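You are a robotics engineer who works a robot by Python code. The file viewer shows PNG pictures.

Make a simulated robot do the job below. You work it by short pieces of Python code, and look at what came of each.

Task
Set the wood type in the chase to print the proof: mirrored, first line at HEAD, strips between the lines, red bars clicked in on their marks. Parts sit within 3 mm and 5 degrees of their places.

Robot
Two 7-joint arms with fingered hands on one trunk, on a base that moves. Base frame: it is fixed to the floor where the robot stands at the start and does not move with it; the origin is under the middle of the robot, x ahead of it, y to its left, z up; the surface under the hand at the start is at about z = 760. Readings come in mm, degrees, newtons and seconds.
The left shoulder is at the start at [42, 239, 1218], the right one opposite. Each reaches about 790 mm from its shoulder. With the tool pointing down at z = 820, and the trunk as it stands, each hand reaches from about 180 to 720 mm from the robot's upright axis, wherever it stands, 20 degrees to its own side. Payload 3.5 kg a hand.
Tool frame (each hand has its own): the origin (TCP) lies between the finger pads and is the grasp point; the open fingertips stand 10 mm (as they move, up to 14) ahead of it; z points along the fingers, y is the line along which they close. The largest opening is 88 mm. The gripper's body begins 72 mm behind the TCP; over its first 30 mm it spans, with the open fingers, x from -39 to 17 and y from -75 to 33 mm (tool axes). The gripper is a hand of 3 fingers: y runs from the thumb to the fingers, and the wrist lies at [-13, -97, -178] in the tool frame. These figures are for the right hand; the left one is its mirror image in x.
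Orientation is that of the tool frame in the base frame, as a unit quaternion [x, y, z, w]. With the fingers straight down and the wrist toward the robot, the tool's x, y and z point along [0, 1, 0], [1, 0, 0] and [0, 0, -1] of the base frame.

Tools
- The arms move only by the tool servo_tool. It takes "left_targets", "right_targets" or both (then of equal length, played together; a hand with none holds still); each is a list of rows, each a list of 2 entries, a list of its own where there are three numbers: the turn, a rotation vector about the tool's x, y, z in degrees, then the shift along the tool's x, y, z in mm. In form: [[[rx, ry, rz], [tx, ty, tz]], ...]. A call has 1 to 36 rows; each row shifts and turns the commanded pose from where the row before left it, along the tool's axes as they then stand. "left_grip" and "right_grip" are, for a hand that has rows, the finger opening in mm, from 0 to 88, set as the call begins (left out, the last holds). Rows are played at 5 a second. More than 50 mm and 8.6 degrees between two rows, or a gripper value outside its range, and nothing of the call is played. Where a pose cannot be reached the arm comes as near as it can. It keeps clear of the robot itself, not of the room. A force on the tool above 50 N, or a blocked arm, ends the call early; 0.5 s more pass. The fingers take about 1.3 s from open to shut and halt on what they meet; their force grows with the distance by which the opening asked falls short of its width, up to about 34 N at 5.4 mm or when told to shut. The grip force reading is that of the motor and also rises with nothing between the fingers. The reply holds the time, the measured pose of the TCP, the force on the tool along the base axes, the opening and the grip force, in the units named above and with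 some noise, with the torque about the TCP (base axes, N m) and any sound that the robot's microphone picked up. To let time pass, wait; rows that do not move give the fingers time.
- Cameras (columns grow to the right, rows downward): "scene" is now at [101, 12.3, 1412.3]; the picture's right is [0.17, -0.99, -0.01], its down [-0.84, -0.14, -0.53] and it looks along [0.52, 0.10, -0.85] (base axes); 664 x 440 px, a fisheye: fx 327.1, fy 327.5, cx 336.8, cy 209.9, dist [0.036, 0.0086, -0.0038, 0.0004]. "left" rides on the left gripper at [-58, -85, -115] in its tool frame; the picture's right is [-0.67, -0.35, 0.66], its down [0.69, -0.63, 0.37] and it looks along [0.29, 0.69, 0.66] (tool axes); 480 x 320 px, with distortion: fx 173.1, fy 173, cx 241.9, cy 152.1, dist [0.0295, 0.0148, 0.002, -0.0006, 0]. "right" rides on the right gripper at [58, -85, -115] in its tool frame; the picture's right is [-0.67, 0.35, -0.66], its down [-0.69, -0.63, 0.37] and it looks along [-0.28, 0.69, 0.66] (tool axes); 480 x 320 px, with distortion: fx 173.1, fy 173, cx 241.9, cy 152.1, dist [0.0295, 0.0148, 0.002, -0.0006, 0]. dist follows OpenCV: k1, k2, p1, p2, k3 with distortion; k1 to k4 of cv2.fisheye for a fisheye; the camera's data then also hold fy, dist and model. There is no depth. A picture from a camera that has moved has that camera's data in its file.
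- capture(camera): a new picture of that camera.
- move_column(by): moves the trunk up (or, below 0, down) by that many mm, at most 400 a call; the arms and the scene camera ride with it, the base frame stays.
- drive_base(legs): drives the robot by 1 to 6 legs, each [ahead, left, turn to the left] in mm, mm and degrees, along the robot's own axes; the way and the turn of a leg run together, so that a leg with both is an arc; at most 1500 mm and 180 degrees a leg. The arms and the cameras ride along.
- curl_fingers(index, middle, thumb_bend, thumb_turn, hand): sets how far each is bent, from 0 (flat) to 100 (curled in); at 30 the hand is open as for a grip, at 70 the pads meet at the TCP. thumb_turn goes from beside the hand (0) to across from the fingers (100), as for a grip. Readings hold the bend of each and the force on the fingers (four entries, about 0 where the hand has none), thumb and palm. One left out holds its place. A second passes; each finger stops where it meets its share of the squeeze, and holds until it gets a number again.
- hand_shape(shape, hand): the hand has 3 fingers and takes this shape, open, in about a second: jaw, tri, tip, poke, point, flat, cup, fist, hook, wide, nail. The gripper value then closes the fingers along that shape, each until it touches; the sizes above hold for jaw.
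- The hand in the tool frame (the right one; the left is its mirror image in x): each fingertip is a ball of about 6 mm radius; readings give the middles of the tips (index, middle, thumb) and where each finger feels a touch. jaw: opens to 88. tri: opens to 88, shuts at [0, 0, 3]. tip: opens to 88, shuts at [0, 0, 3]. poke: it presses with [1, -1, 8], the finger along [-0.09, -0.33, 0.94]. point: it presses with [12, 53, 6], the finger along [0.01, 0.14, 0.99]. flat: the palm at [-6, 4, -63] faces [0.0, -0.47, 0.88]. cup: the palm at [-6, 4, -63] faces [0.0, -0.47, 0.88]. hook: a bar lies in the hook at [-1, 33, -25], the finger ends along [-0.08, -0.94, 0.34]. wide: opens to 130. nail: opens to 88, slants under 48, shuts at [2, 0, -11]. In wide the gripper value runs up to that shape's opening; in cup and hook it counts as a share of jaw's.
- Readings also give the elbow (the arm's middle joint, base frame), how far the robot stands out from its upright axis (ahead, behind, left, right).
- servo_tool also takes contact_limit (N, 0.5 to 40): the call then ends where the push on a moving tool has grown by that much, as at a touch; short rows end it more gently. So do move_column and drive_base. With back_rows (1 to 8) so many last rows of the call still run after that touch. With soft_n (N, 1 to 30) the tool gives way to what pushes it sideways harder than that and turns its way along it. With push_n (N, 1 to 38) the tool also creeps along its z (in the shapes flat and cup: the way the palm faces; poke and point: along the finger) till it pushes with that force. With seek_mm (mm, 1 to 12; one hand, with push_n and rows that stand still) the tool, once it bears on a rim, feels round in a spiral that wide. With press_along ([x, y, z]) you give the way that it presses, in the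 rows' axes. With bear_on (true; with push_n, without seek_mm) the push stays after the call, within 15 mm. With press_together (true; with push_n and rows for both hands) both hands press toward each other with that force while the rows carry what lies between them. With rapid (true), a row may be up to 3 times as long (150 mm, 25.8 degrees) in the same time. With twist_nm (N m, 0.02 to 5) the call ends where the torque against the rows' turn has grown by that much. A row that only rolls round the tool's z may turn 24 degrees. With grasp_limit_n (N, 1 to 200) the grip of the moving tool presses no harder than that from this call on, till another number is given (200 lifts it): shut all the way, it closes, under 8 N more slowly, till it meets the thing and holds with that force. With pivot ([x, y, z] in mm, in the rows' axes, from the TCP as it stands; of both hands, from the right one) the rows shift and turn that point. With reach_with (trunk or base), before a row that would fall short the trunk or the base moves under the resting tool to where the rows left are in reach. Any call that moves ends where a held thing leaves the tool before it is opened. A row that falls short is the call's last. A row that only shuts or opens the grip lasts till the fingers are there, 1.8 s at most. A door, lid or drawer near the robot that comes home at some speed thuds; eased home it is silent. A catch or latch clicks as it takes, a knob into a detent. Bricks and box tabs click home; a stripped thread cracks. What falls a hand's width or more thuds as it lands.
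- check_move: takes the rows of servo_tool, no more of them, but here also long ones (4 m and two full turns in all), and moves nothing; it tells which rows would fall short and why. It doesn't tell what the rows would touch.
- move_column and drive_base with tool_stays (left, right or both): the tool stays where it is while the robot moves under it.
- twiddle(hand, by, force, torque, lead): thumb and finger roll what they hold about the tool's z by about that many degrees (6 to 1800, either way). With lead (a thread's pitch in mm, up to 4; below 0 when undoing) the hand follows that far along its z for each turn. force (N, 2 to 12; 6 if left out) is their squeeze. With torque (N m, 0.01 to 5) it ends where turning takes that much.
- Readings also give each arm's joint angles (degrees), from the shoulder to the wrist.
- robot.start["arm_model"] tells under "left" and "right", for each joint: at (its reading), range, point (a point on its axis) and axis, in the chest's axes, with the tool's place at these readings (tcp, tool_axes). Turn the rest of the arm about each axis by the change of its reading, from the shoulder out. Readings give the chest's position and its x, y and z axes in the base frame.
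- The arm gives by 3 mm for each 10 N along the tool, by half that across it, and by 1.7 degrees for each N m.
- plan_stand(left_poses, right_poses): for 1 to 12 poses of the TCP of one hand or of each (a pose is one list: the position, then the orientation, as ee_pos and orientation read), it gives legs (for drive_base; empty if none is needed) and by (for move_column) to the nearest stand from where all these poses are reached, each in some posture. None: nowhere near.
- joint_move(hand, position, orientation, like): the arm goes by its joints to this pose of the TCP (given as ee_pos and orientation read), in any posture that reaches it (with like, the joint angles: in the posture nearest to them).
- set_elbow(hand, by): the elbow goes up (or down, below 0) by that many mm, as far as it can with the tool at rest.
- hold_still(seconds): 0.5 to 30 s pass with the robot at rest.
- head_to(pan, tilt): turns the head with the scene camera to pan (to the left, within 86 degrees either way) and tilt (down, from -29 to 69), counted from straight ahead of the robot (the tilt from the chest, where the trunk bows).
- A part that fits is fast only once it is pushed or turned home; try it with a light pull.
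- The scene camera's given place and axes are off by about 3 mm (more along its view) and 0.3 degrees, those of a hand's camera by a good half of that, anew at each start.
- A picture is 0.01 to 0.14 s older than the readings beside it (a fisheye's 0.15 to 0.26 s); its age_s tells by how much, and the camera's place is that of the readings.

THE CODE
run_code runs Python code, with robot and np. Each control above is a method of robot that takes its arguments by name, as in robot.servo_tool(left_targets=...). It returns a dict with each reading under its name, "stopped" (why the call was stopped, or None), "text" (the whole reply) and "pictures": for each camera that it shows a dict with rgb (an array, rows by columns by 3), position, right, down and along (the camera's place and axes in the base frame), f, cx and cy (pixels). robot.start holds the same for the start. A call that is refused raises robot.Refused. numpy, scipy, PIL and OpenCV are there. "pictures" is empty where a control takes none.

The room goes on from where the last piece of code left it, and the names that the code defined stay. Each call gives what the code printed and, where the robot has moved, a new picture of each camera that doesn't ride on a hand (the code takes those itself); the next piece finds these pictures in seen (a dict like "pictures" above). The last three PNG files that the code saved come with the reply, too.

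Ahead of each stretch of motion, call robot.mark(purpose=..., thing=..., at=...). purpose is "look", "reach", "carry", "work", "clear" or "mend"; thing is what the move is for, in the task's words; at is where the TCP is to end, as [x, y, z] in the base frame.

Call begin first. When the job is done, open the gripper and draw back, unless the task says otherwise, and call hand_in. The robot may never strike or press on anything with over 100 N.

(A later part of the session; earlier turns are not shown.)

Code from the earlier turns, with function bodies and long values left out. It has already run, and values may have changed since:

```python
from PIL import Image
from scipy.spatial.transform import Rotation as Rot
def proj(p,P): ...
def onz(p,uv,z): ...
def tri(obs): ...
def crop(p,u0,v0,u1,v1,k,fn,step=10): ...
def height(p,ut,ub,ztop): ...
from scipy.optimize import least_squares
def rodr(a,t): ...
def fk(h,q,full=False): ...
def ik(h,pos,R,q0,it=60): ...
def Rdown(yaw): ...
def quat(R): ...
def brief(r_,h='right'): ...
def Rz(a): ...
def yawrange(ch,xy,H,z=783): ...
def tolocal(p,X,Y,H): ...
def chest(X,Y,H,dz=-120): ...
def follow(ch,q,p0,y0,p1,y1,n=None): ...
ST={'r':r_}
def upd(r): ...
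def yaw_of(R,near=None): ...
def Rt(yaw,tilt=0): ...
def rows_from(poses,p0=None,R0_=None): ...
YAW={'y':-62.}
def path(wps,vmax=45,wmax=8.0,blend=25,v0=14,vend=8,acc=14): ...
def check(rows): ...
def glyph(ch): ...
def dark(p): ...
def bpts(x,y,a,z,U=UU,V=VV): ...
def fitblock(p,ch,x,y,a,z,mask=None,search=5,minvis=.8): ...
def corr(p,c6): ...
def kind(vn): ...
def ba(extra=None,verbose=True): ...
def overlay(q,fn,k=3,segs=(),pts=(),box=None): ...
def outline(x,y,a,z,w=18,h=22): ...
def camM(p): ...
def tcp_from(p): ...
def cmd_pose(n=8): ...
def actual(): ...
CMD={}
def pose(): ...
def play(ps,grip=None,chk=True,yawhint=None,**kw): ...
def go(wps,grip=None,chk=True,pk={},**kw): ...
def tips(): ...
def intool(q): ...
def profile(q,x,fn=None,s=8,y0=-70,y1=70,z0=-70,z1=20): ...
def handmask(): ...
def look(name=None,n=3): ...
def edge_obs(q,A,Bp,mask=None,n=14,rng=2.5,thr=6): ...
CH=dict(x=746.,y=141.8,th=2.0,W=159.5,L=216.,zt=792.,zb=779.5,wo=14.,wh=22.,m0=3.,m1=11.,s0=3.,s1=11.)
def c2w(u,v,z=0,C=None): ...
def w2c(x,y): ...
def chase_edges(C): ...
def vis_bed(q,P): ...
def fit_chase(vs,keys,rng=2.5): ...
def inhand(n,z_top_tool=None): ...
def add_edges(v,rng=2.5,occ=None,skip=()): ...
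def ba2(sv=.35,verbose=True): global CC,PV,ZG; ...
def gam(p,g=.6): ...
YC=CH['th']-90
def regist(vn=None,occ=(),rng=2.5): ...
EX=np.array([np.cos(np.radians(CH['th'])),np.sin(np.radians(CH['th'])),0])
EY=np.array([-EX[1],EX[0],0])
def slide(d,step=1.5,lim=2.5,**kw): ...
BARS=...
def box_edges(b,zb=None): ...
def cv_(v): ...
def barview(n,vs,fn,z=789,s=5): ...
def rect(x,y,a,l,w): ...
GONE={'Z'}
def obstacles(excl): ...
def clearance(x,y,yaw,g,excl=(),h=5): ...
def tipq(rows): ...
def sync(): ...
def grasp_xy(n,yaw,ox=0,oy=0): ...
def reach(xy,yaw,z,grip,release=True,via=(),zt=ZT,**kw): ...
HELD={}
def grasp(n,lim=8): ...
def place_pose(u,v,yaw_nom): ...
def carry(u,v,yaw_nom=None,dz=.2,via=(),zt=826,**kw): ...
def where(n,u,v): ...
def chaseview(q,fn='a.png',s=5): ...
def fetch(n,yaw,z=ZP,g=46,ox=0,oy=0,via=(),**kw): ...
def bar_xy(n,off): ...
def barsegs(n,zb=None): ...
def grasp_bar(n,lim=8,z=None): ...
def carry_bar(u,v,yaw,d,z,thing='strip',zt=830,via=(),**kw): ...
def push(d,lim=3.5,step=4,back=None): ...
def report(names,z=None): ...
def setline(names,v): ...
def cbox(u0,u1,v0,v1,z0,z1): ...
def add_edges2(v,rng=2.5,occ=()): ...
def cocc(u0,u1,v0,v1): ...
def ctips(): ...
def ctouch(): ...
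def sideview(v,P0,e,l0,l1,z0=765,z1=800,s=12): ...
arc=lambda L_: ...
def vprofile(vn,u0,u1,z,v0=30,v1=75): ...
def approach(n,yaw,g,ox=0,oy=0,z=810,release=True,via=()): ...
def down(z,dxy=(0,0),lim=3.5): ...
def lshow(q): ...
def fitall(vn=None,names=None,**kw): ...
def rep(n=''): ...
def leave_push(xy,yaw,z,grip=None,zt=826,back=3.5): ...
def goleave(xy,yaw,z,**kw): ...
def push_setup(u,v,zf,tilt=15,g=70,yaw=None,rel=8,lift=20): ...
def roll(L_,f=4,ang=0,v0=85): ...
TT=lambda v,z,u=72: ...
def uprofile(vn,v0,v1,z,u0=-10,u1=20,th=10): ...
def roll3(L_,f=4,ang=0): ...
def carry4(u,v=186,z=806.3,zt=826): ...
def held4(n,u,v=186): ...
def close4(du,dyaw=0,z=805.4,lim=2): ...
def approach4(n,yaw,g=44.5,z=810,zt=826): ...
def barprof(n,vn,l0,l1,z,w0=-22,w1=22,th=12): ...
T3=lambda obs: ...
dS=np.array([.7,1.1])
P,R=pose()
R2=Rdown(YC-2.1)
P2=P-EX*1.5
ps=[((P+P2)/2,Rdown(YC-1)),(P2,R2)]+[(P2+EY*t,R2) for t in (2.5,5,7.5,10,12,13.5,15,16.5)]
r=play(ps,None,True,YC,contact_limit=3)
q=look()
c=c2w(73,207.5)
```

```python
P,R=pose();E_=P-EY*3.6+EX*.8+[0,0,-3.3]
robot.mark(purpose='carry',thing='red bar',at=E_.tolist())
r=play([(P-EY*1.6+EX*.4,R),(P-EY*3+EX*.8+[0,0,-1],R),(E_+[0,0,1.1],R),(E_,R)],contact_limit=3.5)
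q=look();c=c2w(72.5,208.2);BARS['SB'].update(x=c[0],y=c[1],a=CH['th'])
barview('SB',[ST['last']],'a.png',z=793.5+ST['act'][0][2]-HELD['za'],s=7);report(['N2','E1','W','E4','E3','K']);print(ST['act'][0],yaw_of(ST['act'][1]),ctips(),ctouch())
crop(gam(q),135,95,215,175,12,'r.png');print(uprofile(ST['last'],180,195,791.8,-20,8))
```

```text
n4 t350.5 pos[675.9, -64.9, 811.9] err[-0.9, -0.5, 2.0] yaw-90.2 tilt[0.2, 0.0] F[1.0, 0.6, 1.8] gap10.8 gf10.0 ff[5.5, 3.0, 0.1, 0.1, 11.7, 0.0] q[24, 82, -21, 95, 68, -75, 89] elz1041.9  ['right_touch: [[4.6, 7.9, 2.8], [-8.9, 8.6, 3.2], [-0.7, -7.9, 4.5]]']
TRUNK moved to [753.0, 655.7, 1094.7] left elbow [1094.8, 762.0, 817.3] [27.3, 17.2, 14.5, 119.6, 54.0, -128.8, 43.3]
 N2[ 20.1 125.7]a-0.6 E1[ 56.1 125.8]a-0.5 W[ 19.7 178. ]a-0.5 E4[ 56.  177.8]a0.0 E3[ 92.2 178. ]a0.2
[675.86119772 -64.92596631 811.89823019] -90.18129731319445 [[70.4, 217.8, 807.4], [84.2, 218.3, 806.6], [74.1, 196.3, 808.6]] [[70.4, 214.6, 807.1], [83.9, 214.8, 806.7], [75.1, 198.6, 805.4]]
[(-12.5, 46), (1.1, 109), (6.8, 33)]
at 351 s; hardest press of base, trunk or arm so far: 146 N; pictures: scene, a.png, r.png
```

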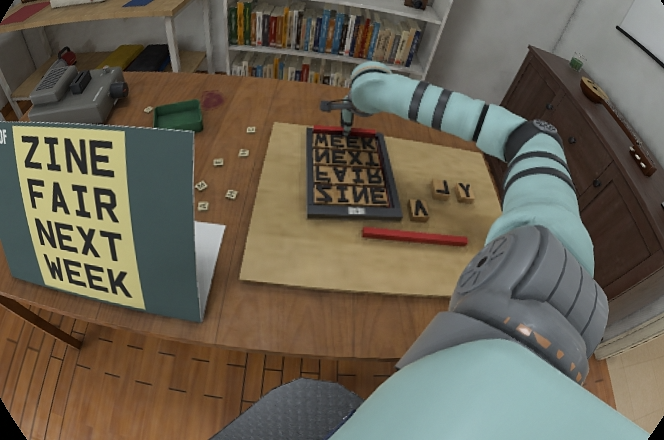

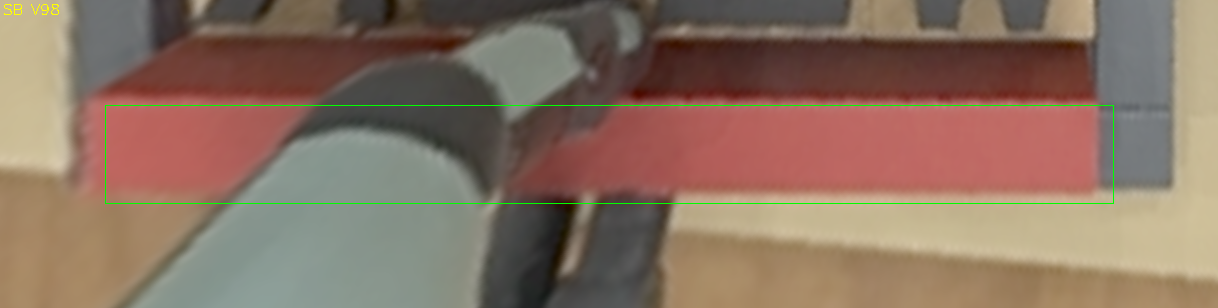

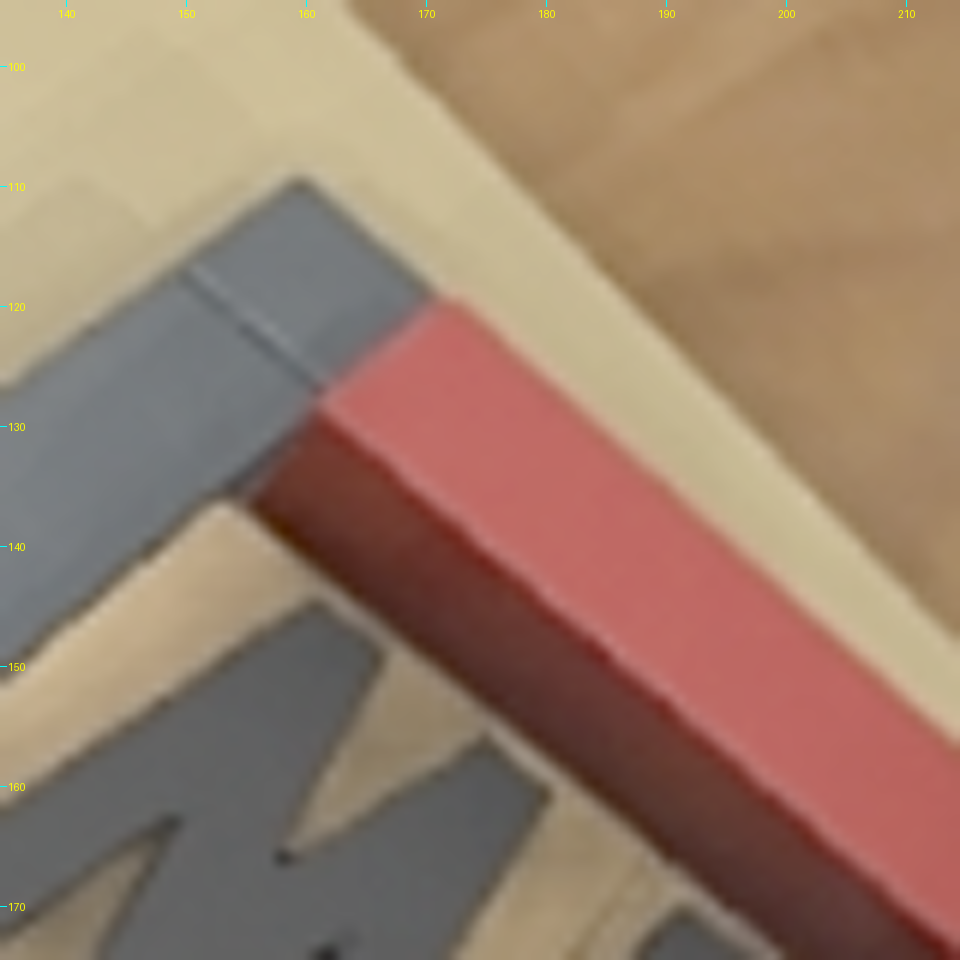

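```python
P,R=pose();P1=P+EX*.9+[0,0,1.2]
robot.mark(purpose='clear',thing='red bar',at=(P1+[0,0,14]).tolist())
play([(P1,R)])
r=play([(P1,R),(P1,R),(P1+[0,0,5],R),(P1+[0,0,14],R)],grip=17)
print(r['text'][:900])
q=look();barview('SB',[ST['last']],'a.png',z=799.5,s=7);report(['N2','E1','W','E4','E3','K']);crop(gam(q),130,60,330,260,5,'r.png');chaseview(q,'s.png');
```

```text
n1 t350.8 pos[676.2, -64.9, 811.9] err[-1.5, -0.5, 0.8] yaw-90.2 tilt[0.2, -0.0] F[-0.1, 0.1, 2.2] gap10.8 gf10.1 ff[5.5, 3.1, 0.0, 0.0, 12.2, 0.1] q[24, 82, -21, 94, 68, -75, 89] elz1039.5  ['right_touch: [[5.3, 8.4, 3.4], [-9.1, 7.9, 3.3], [-0.5, -8.4, 3.9]]']
n4 t352.5 pos[677.8, -65.6, 825.0] err[0.1, -1.2, -0.1] yaw-90.1 tilt[0.1, -0.0] F[0.8, 0.5, -1.1] gap17.1 gf0.1 ff[0.0, 0.0, 0.0, 0.0, 0.1, 0.1] q[25, 83, -20, 95, 70, -76, 89] elz1043.8  
time: 352.5
left_ee_pos: [1312.8, 545.5, 821.1]
left_orientation: [0.92, 0.383, 0.064, -0.056]
left_ft_force: [-0.3, -0.2, 0.3]
left_torque: [-0.01, 0.01, 0.02]
left_finger_gap: 88.0
left_grasp_force: 0.0
left_shape: jaw
left_bend: [30.0, 30.0, 30.0, 97.0]
left_finger forces: [0.1, 0.0, 0.0, 0.1, 0.1, 0.0]
left_fingertips: [[-5.2, 48.1, 2.7], [9.3, 49.7, 2.5], [-0.1, -49.9, 0.8]]
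left_joint angles: [27.3, 17.2, 14.5, 119.6, 54.0, -128.8, 43.3]
left_elbow: [1094.8, 762.0, 817.3]
right_ee_pos: [677.9, -65.1, 826.2]
right_orientation: [1.0, -0.001, 0.0, 0.0]
right_ft_force: [0.8, 0.5, -1.1]
right_torque: [0.0, -0.01, 0.0]
right_finger_gap: 17.1
right_grasp_force: 0.1
right_shape: jaw
right_bend: [63.0, 63.0, 63.0, 100.0]
right_finger forces: [0.0, 0.0, 0.0, 0.0, 0.1, 0.1]
right_fingertips: [[4.3, 13.9, 3.4], [-8.9, 14.4, 3.2], [-0.8, -14.8, 3.4]]
right_joint angles: [24.6, 83.4, -20.2, 95.2
 N2[ 18.5 125.4]a-0.7 E1[ 54.5 125.5]a-0.1 W[ 18.  177.7]a-0.5 E4[ 54.4 177.5]a-0.0 E3[ 91.  177.7]a-0.2
at 353 s; hardest press of base, trunk or arm so far: 146 N; pictures: scene, a.png, r.png, s.png
```

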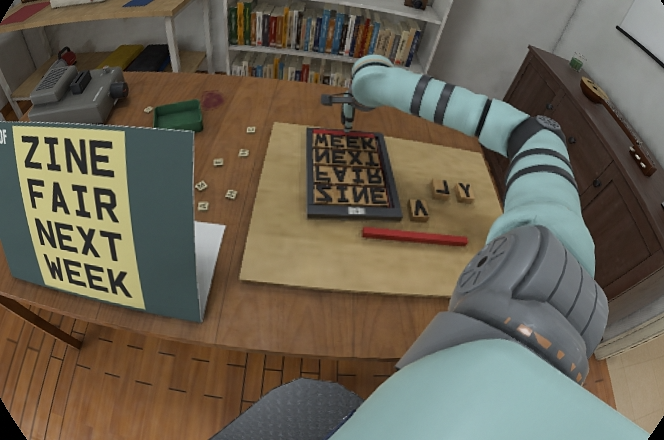

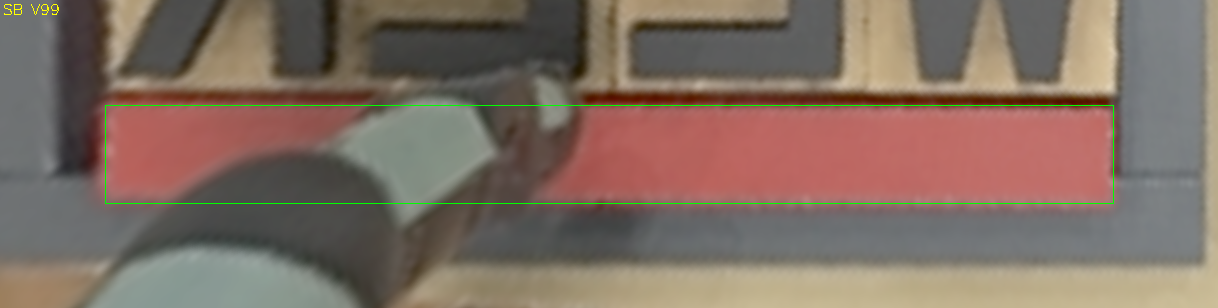

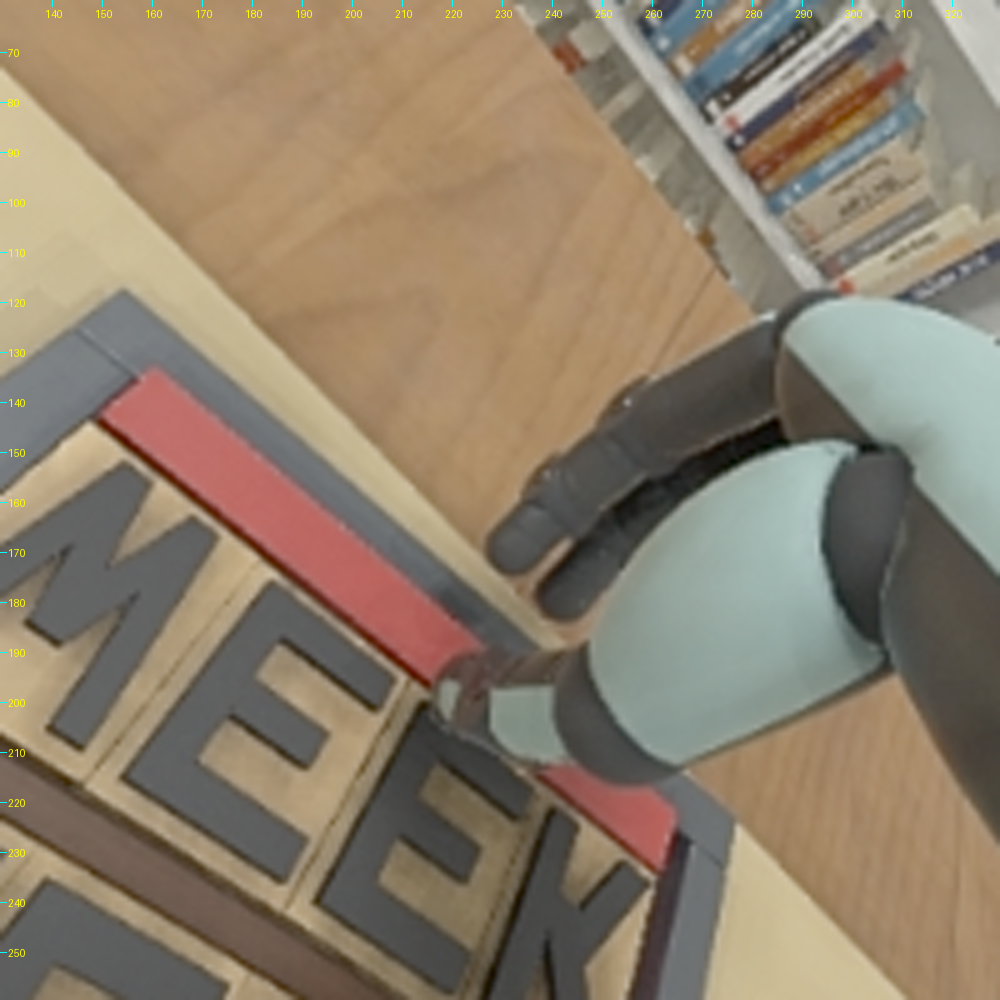

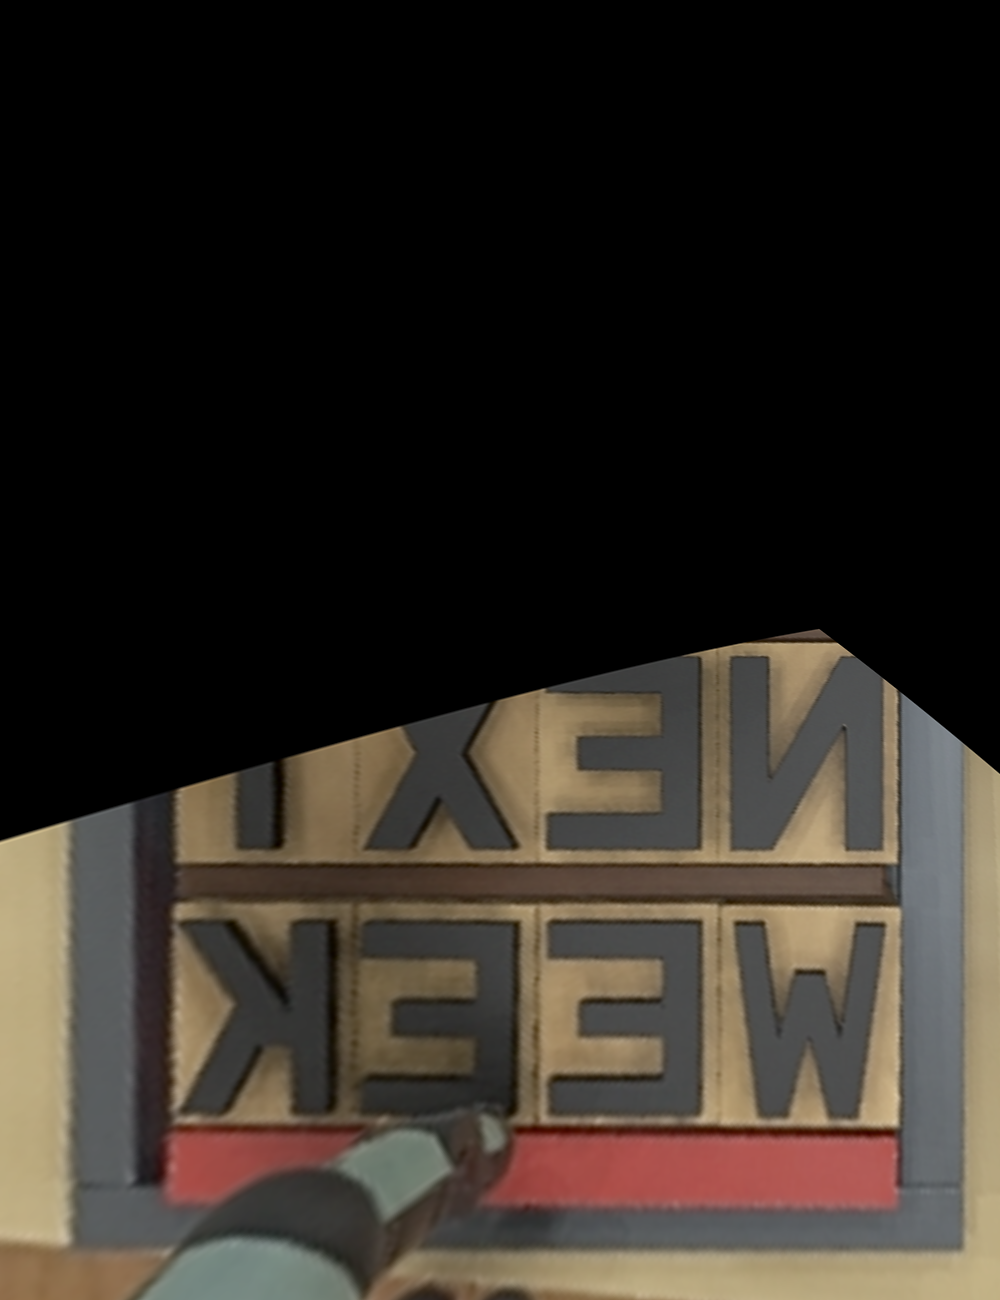

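```python
print(r['text'][900:])
BARS['LB'].update(x=543.1,y=204.5,a=-2.8,l=213.5,h=20.5)
barview('LB',['V77','V81','V62'],'a.png',z=793,s=5)
for yaw,off in ((-92.8,-19),(87.2,19)):
    xy=bar_xy('LB',off);P,R=pose()
    print(clearance(*xy,yaw,20,excl=['LB']))
    ps,Q=path([(xy[0],xy[1],826,yaw),(xy[0],xy[1],791,yaw)],blend=14,v0=20,vend=6,acc=12,wmax=8.4,vmax=47)
    T_=c2w(152,127)
    ps2=ps+[(np.array([xy[0],xy[1],830]),Rdown(yaw))]+[(np.array([*(xy+(T_[:2]-xy)*t),830]),Rdown(yaw+(2-yaw)*t)) for t in np.linspace(0,1,13)[1:]]+[(np.array([T_[0],T_[1],810]),Rdown(2))]
    print(yaw,len(ps),len(ps2),check(rows_from(ps2 if len(ps2)<=36 else ps)))
```

```text
, 69.8, -76.0, 89.1]
right_elbow: [439.1, 210.3, 1043.8]
right joints allow a turn about the tool's z of: [70.0, -120.0]
trunk travel left (down, up): [-173.0, 282.0]
robot x, y, heading: [726.9, 682.1, -47.3]
stands out: [562.0, 265.0, 378.0, 592.0]
chest position: [752.9, 655.4, 1094.6]
chest axes: [[0.6626, -0.7191, -0.2094], [0.7356, 0.6775, 0.0009], [0.1412, -0.1546, 0.9778]]
head pan, tilt: [-45.1, 44.1]
hardest press of base, trunk or arm so far: 146 N
stops so far: 1
{'f': (19.0, 'V'), 't': (57.6, 'V')}
-92.8 11 25 right hand would fall short: row 8, 9, 12 (row 8: joint 1, 4 at its end (1 is at the shoulder); short by 18.0 mm and 0.0 degrees; another posture of the arm reaches the last pose; with reach_with the robot looks for a place from which the rows are in reach)
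{'f': (53.9, 'chase'), 't': (19.1, 'chase')}
87.2 25 39 every row is in reach
at 353 s; hardest press of base, trunk or arm so far: 146 N; pictures: scene, a.png
```

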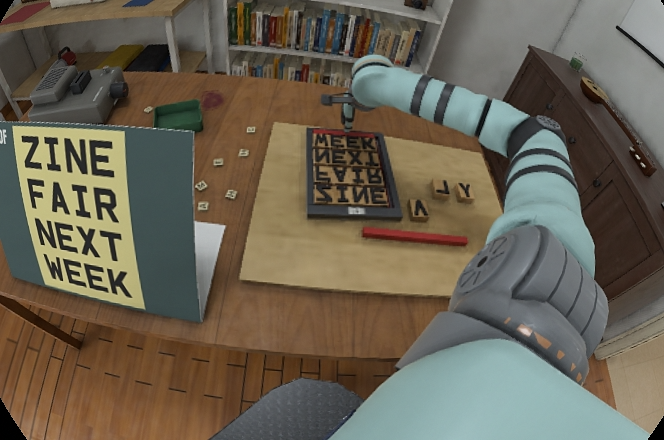

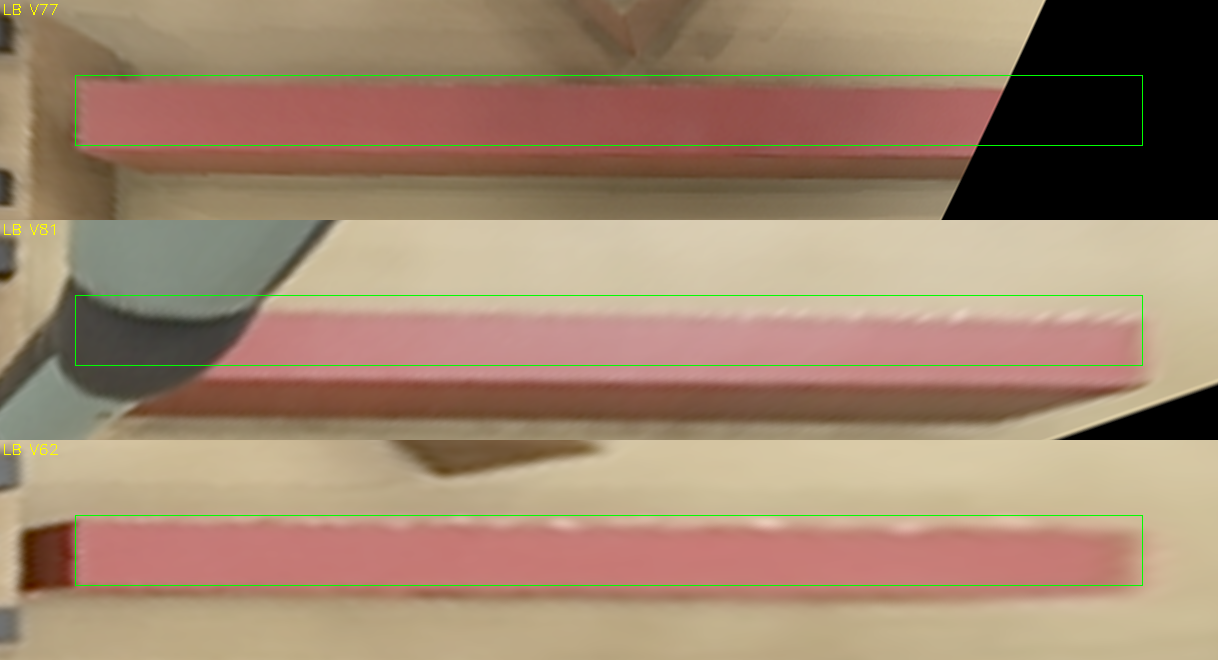

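```python
BARS['LB'].update(x=543.3,y=202.3,a=-3.3)
xy=bar_xy('LB',19)
robot.mark(purpose='reach',thing='red bar',at=[xy[0],xy[1],791.5])
go([(xy[0],xy[1],828,86.7),(xy[0],xy[1],811,86.7)],grip=20,pk=dict(blend=14,v0=14,vend=6,acc=12,wmax=8.4,vmax=47))
q=look();f=fitall(minvis=.4,smin=.7)
barview('LB',[ST['last']],'a.png',z=793.2,s=5);print(ST['act'][0],xy)
overlay(q,'r.png',k=3,segs=list(barsegs('LB')),pts=tips())
```

```text
n25 t357.8 pos[562.0, 200.7, 811.1] err[-0.3, -0.5, 0.1] yaw86.6 tilt[-0.1, -0.1] F[1.0, 0.6, 0.9] gap20.2 gf0.0 ff[0.0, 0.1, 0.0, 0.0, 0.0, 0.0] q[-24, 85, 17, 111, 152, -116, -86] elz1070.9  
V100 V(+1.6,+1.1,+0.6|0.88,0.5)
[562.00160063 200.6619303  811.11268599] [562.26849452 201.20628349]
at 358 s; hardest press of base, trunk or arm so far: 146 N; pictures: scene, a.png, r.png
```

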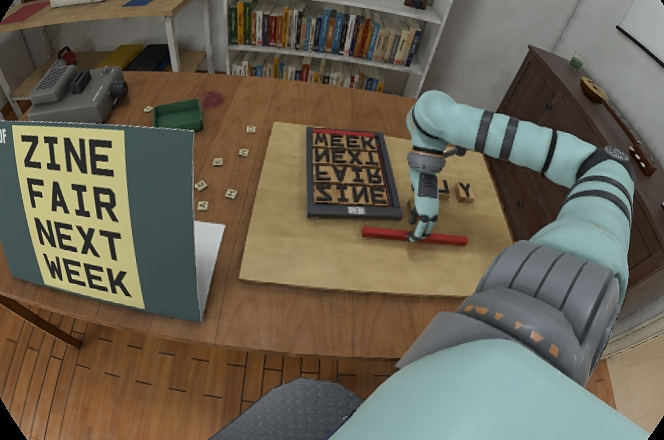

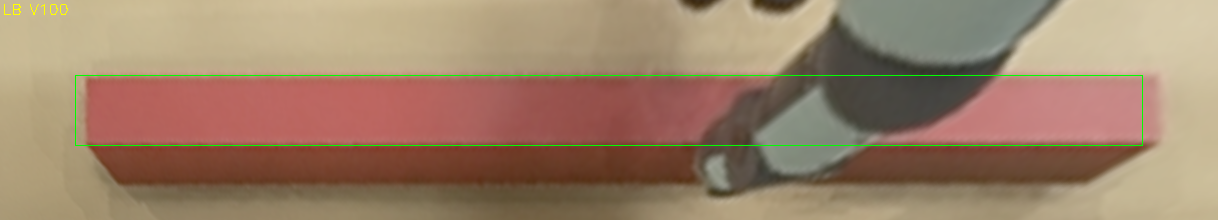

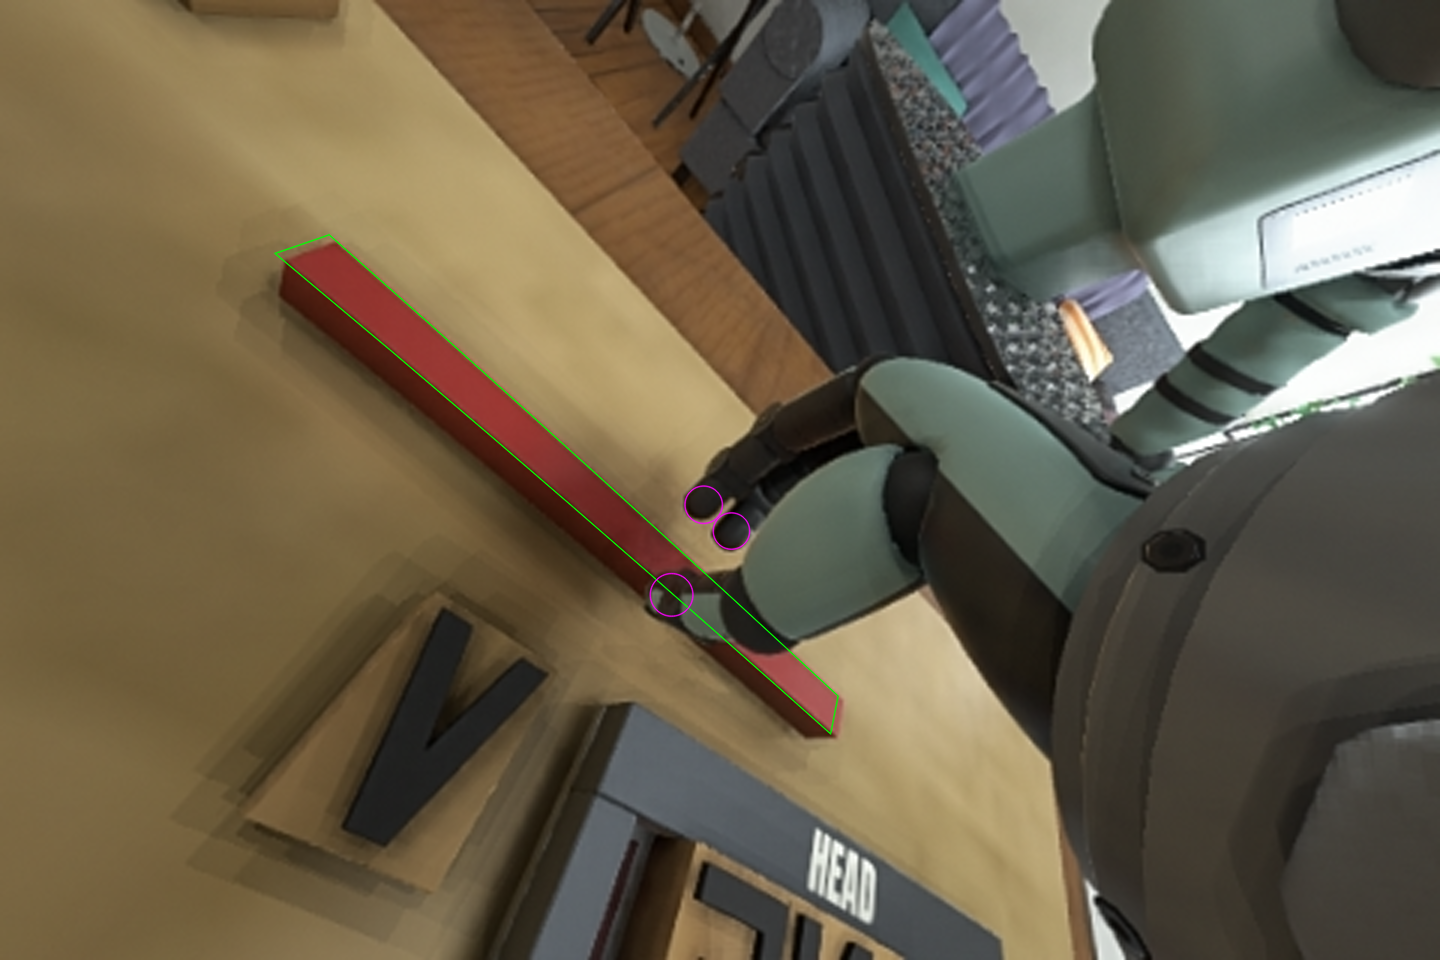

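```python
BARS['LB'].update(x=546.2,y=202.2,a=-3.3,l=214.3)
r=down(792,(2.5,.2))
if r['stopped'] is None:
    r=play([pose()],grip=0,grasp_limit_n=12,chk=False);assert r['right_grasp_force']>4
    q=look();HELD.update(n='LB',z=CMD['p'][2]);GONE.add('LB');HELD['za']=ST['act'][0][2]
    barview('LB',[ST['last']],'a.png',z=793.2,s=5);print(ST['act'][0],yaw_of(ST['act'][1]),r['right_fingertips'])
```

```text
n5 t359.2 pos[565.2, 200.7, 791.6] err[0.4, -0.7, -0.4] yaw86.5 tilt[-0.1, -0.1] F[0.2, 0.8, 0.1] gap20.2 gf0.1 ff[0.0, 0.1, 0.0, 0.0, 0.0, 0.0] q[-20, 83, 12, 110, 149, -115, -86] elz1056.3  
n1 t360.7 pos[565.1, 200.7, 791.6] err[0.4, -0.7, -0.4] yaw86.5 tilt[-0.1, -0.1] F[-0.7, -0.1, 0.4] gap9.8 gf12.6 ff[6.5, 4.8, 0.0, 0.0, 11.4, 0.1] q[-20, 83, 12, 110, 149, -115, -86] elz1056.3  ['right_mean force: [0.05, -0.17, 0.03]', 'right_touch: [[4.7, 7.6, 3.0], [-9.8, 7.8, 3.1], [0.3, -5.8, 1.6]]']
[565.11985476 200.66370447 791.59183471] 86.53188124006115 [[4.5, 11.1, 3.1], [-9.7, 12.2, 2.4], [0.0, -9.9, 1.7]]
at 361 s; hardest press of base, trunk or arm so far: 146 N; pictures: scene, a.png
```

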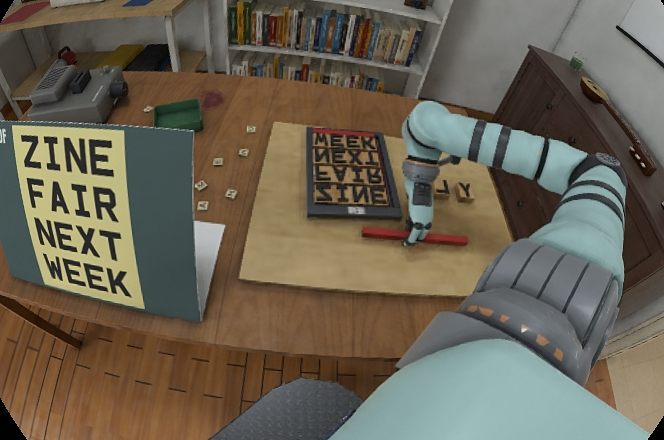

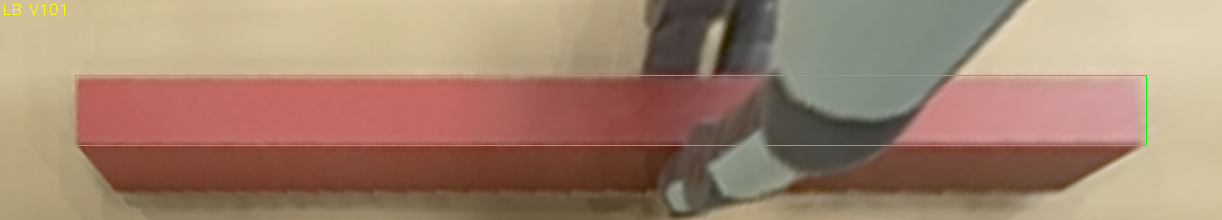

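```python
dL=np.array([18.95,.4])
r=carry_bar(154,108.15,1.2,dL,820.5,thing='red bar',zt=833)
q=look();c=c2w(154,108.15);BARS['LB'].update(x=c[0],y=c[1],a=CH['th']+90)
zt_=793.2+ST['act'][0][2]-HELD['za']
barview('LB',[ST['last']],'a.png',z=zt_,s=5);report(['E2','R','T','K','N1','I2','X','E3']);print(ST['act'][0],yaw_of(ST['act'][1]),ctips())
Image.fromarray(gam(q)['rgb']).resize((1440,960),Image.BICUBIC).save('r.png')
```

```text
n17 t364.4 pos[594.1, 11.9, 820.1] err[-0.1, -0.3, -0.4] yaw1.3 tilt[-0.0, 0.2] F[-0.8, 1.1, -2.7] gap10.2 gf11.8 ff[6.6, 5.3, 0.1, 0.1, 11.9, 0.0] q[-6, 83, 9, 80, 143, -78, -51] elz1053.8  ['right_touch: [[5.3, 8.1, 3.4], [-9.4, 6.9, 2.9], [0.4, -6.4, 1.7]]']
 E2[124.6  21.1]a0.6 N1[90.4 21.1]a-1.0 I2[90.2 73.1]a-0.0 X[ 90.6 125.1]a-0.3
[594.07940899  11.87864165 820.05286718] 1.3246006057946462 [[143.5, 122.7, 817.4], [143.7, 137.1, 817.0], [164.5, 127.0, 818.8]]
at 364 s; hardest press of base, trunk or arm so far: 146 N; pictures: scene, a.png, r.png
```

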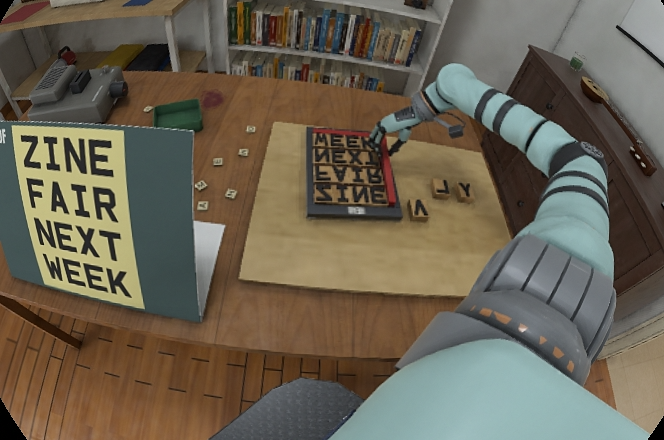

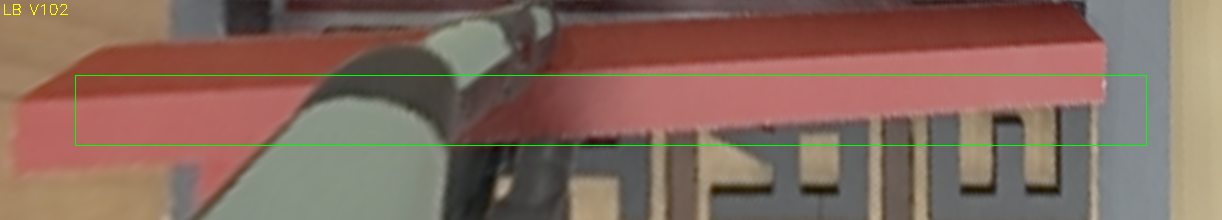

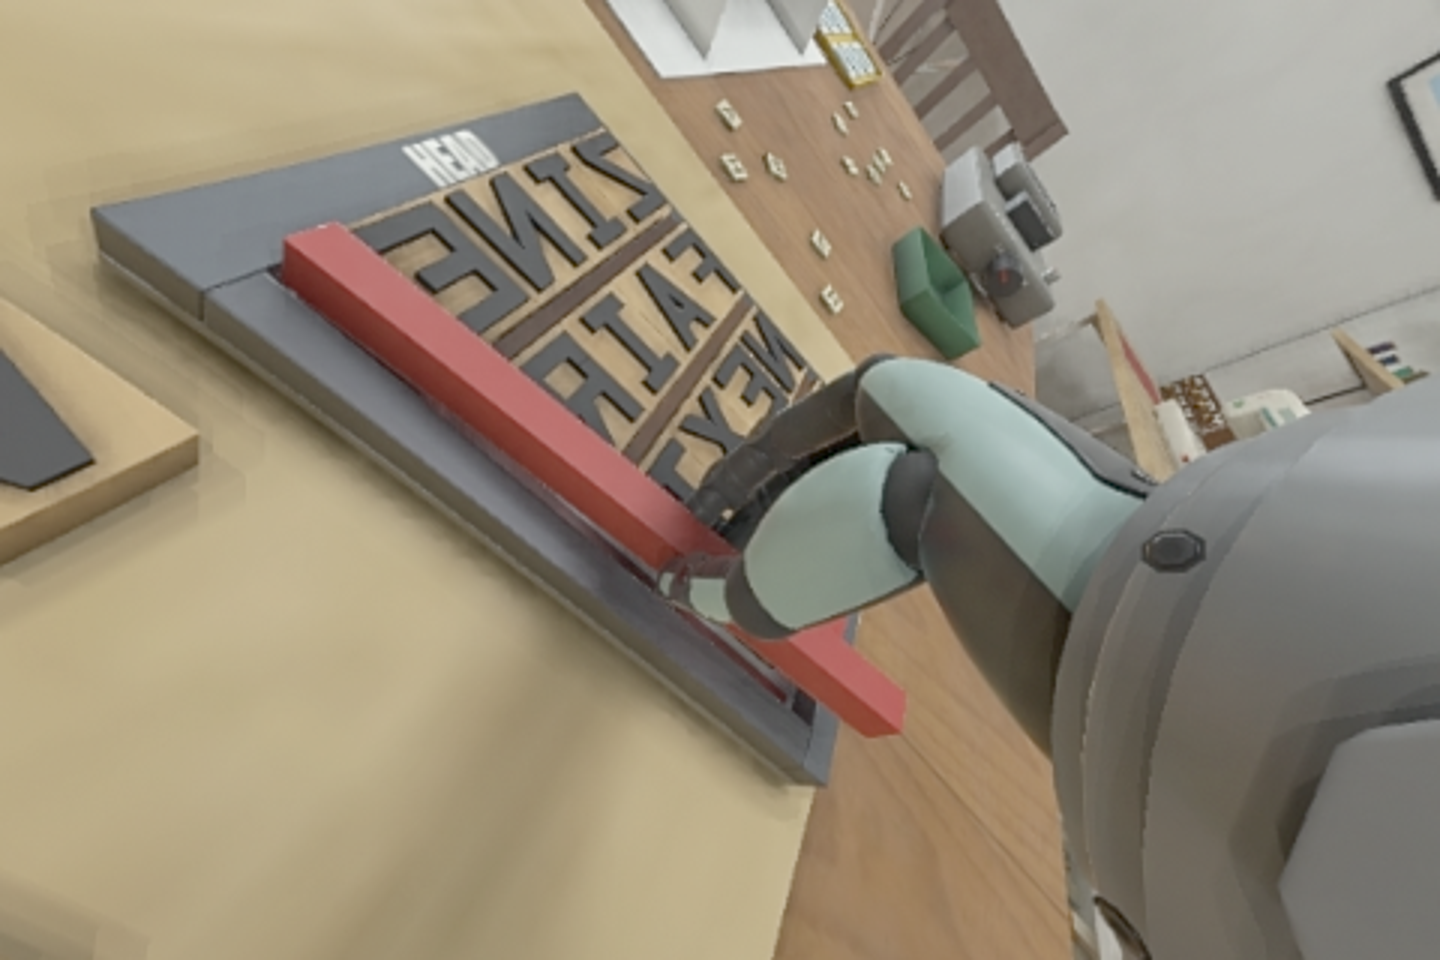

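```python
crop(gam(q),70,55,140,125,14,'a.png');crop(gam(q),245,195,315,265,14,'r.png')
r=robot.hold_still(seconds=.5) if False else None
print(ST['r']['right_ft_force'],ST['r']['right_torque'])
```

```text
[-0.8, 1.1, -2.7] [-0.03, -0.02, 0.0]
at 364 s; hardest press of base, trunk or arm so far: 146 N; pictures: a.png, r.png
```

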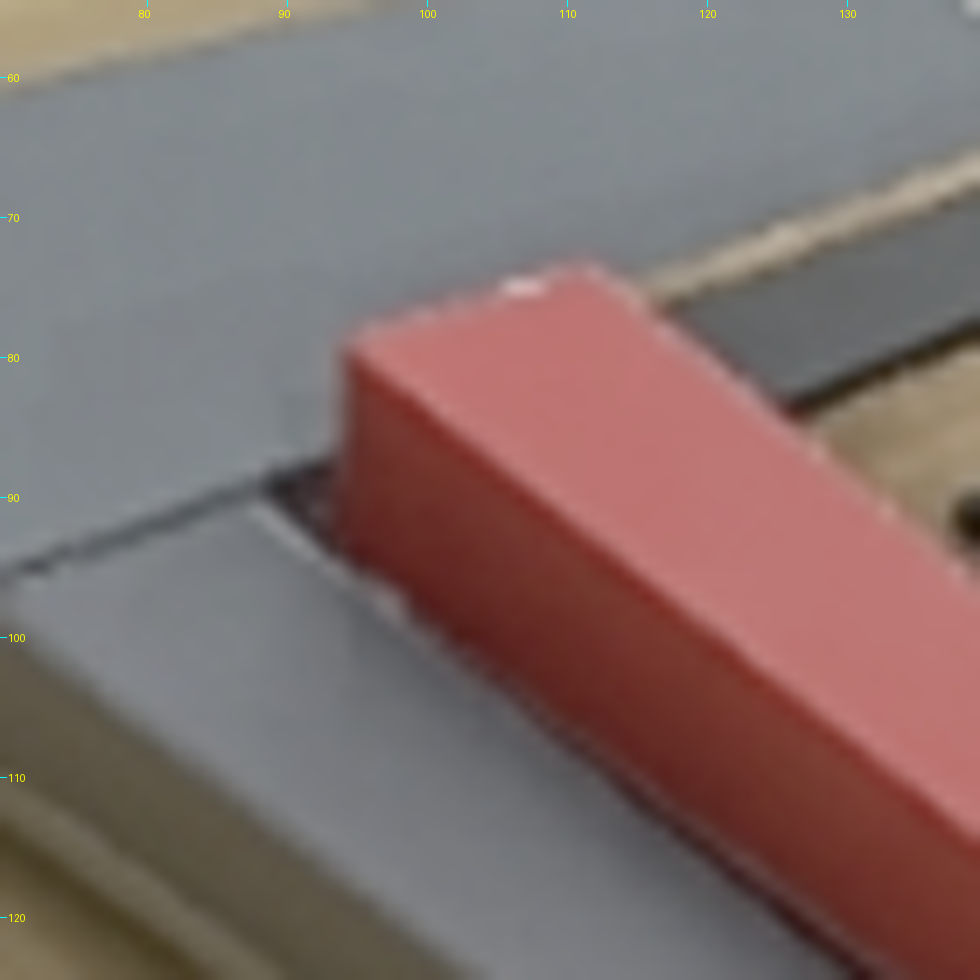

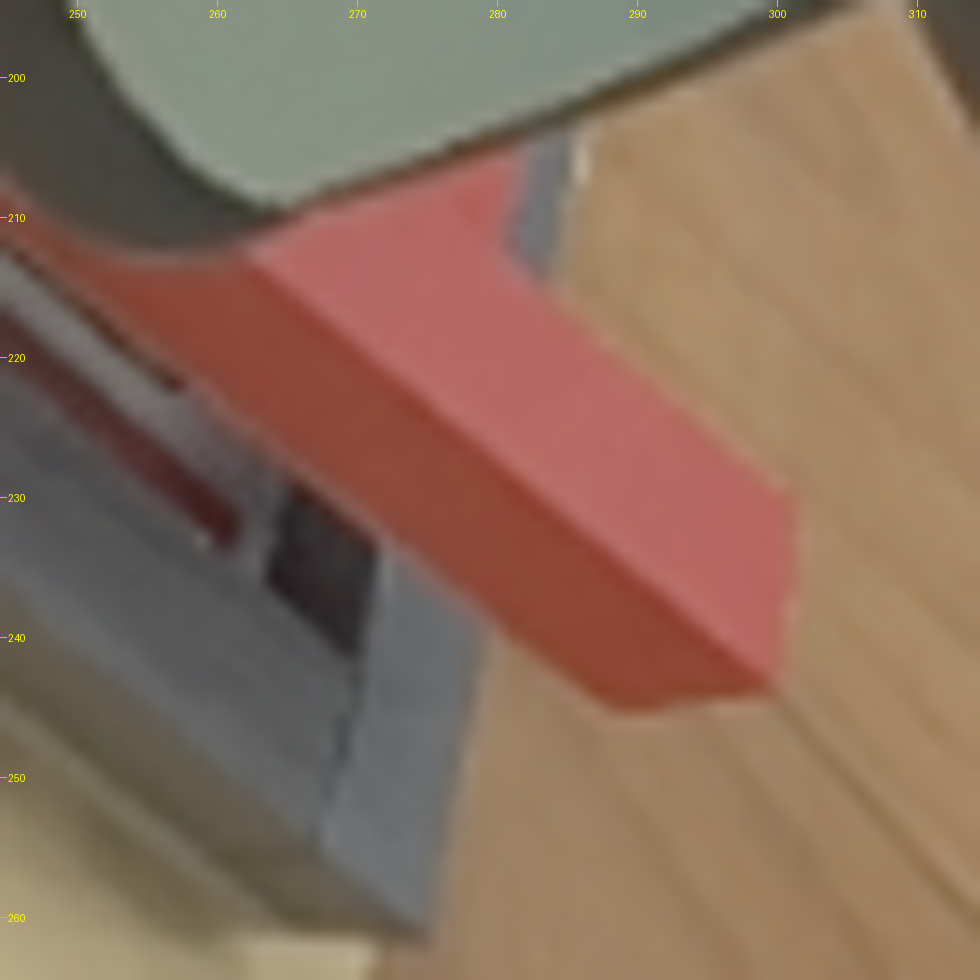

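```python
def w2c3(P): return np.r_[w2c(P[0],P[1]),P[2]]
def fitLB(q,obs,x0=(154,108,819,0,0,6)):
    # bar frame: a along +v (foot), b along +u (wall side), c up; origin top centre
    def pts(x,M):
        Rm=Rot.from_euler('zyx',[x[3],x[4],x[5]],degrees=True).as_matrix()
        Q_=np.array(M)@Rm.T+x[:3]
        return Q_
    M=[m for m,_ in obs];U=np.array([u for _,u in obs])
    def res(x):
        Q_=pts(x,M);W_=np.array([c2w(*p) for p in Q_])
        return np.r_[(proj(q,W_)-U).ravel(),x[4]*.15]
    s=least_squares(res,np.array(x0,float));x=s.x
    print('pose',x.round(1),'res',np.abs(s.fun).max().round(2))
    print(pts(x,[(6.9,-107,0),(6.9,-107,-16),(4.5,-107,-20.5),(-6.9,-107,-16),(6.9,107,0),(6.9,107,-16),(4.5,107,-20.5),(-6.9,107,-16),(0,19,-4)]).round(1));return x
obs=[((6.9,-107,0),(94.2,78.8)),((-6.9,-107,0),(111.2,73)),((6.9,-107,-16),(93.5,93.5)),((6.9,107,0),(300,243.6)),((-6.9,107,0),(301.5,230)),((6.9,107,-16),(288.3,245.6))]
xL=fitLB(q,obs)
print(w2c3(onz(q,np.array([[87.5,89.3]]),791.8)[0]).round(1),w2c3(onz(q,np.array([[270,241.8]]),791.8)[0]).round(1),w2c3(ST['act'][0]).round(1))
```

```text
pose [153.6 107.3 819.2  -1.5  -1.4   6.9] res 0.71
[[157.6   0.9 806.4]
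 [158.    2.8 790.5]
 [155.7   3.4 786. ]
 [144.2   3.2 790.2]
 [163.3 213.2 832.3]
 [163.7 215.1 816.4]
 [161.4 215.8 811.9]
 [149.9 215.6 816.1]
 [154.2 126.6 817.5]]
[158.8  -1.1 791.8] [159.4 215.3 791.8] [154.8 127.4 820.1]
at 364 s; hardest press of base, trunk or arm so far: 146 N; pictures: none, as the robot has not moved
```

```python
P,R=pose();D_=EX*3.1+EY*2.2
robot.mark(purpose='carry',thing='red bar',at=(P+D_+[0,0,-10.3]).tolist())
ps=[(P+D_*t+[0,0,-z],Rdown(1.2+1.4*t)) for t,z in [(.35,.3),(.7,1),(1,2.5),(1,4.5),(1,6.5),(1,8.2),(1,9.4),(1,10.3)]]
r=play(ps,None,True,2.6,contact_limit=3.5)
q=look();print(ST['act'][0],ctips(),ctouch())
crop(gam(q),60,50,140,130,12,'a.png');crop(gam(q),240,190,320,270,12,'r.png');Image.fromarray(gam(q)['rgb']).resize((1440,960),Image.BICUBIC).save('s.png')
```

```text
n8 t366.4 pos[595.5, 12.3, 809.3] err[-1.8, -2.2, -0.9] yaw2.4 tilt[0.1, 0.2] F[-1.2, 0.8, 0.2] gap10.2 gf12.0 ff[6.8, 5.9, 0.0, 0.0, 12.5, 0.1] q[-4, 82, 7, 79, 142, -78, -52] elz1043.1  ['right_touch: [[5.7, 7.7, 3.4], [-9.5, 8.6, 4.0], [0.3, -7.1, 1.5]]']
[595.45634438  12.30665276 809.31044532] [[140.5, 120.3, 807.1], [140.3, 134.7, 806.7], [161.4, 125.0, 808.5]] [[143.9, 119.1, 806.8], [142.8, 134.3, 806.2], [158.7, 124.7, 808.7]]
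at 366 s; hardest press of base, trunk or arm so far: 146 N; pictures: scene, a.png, r.png, s.png
```

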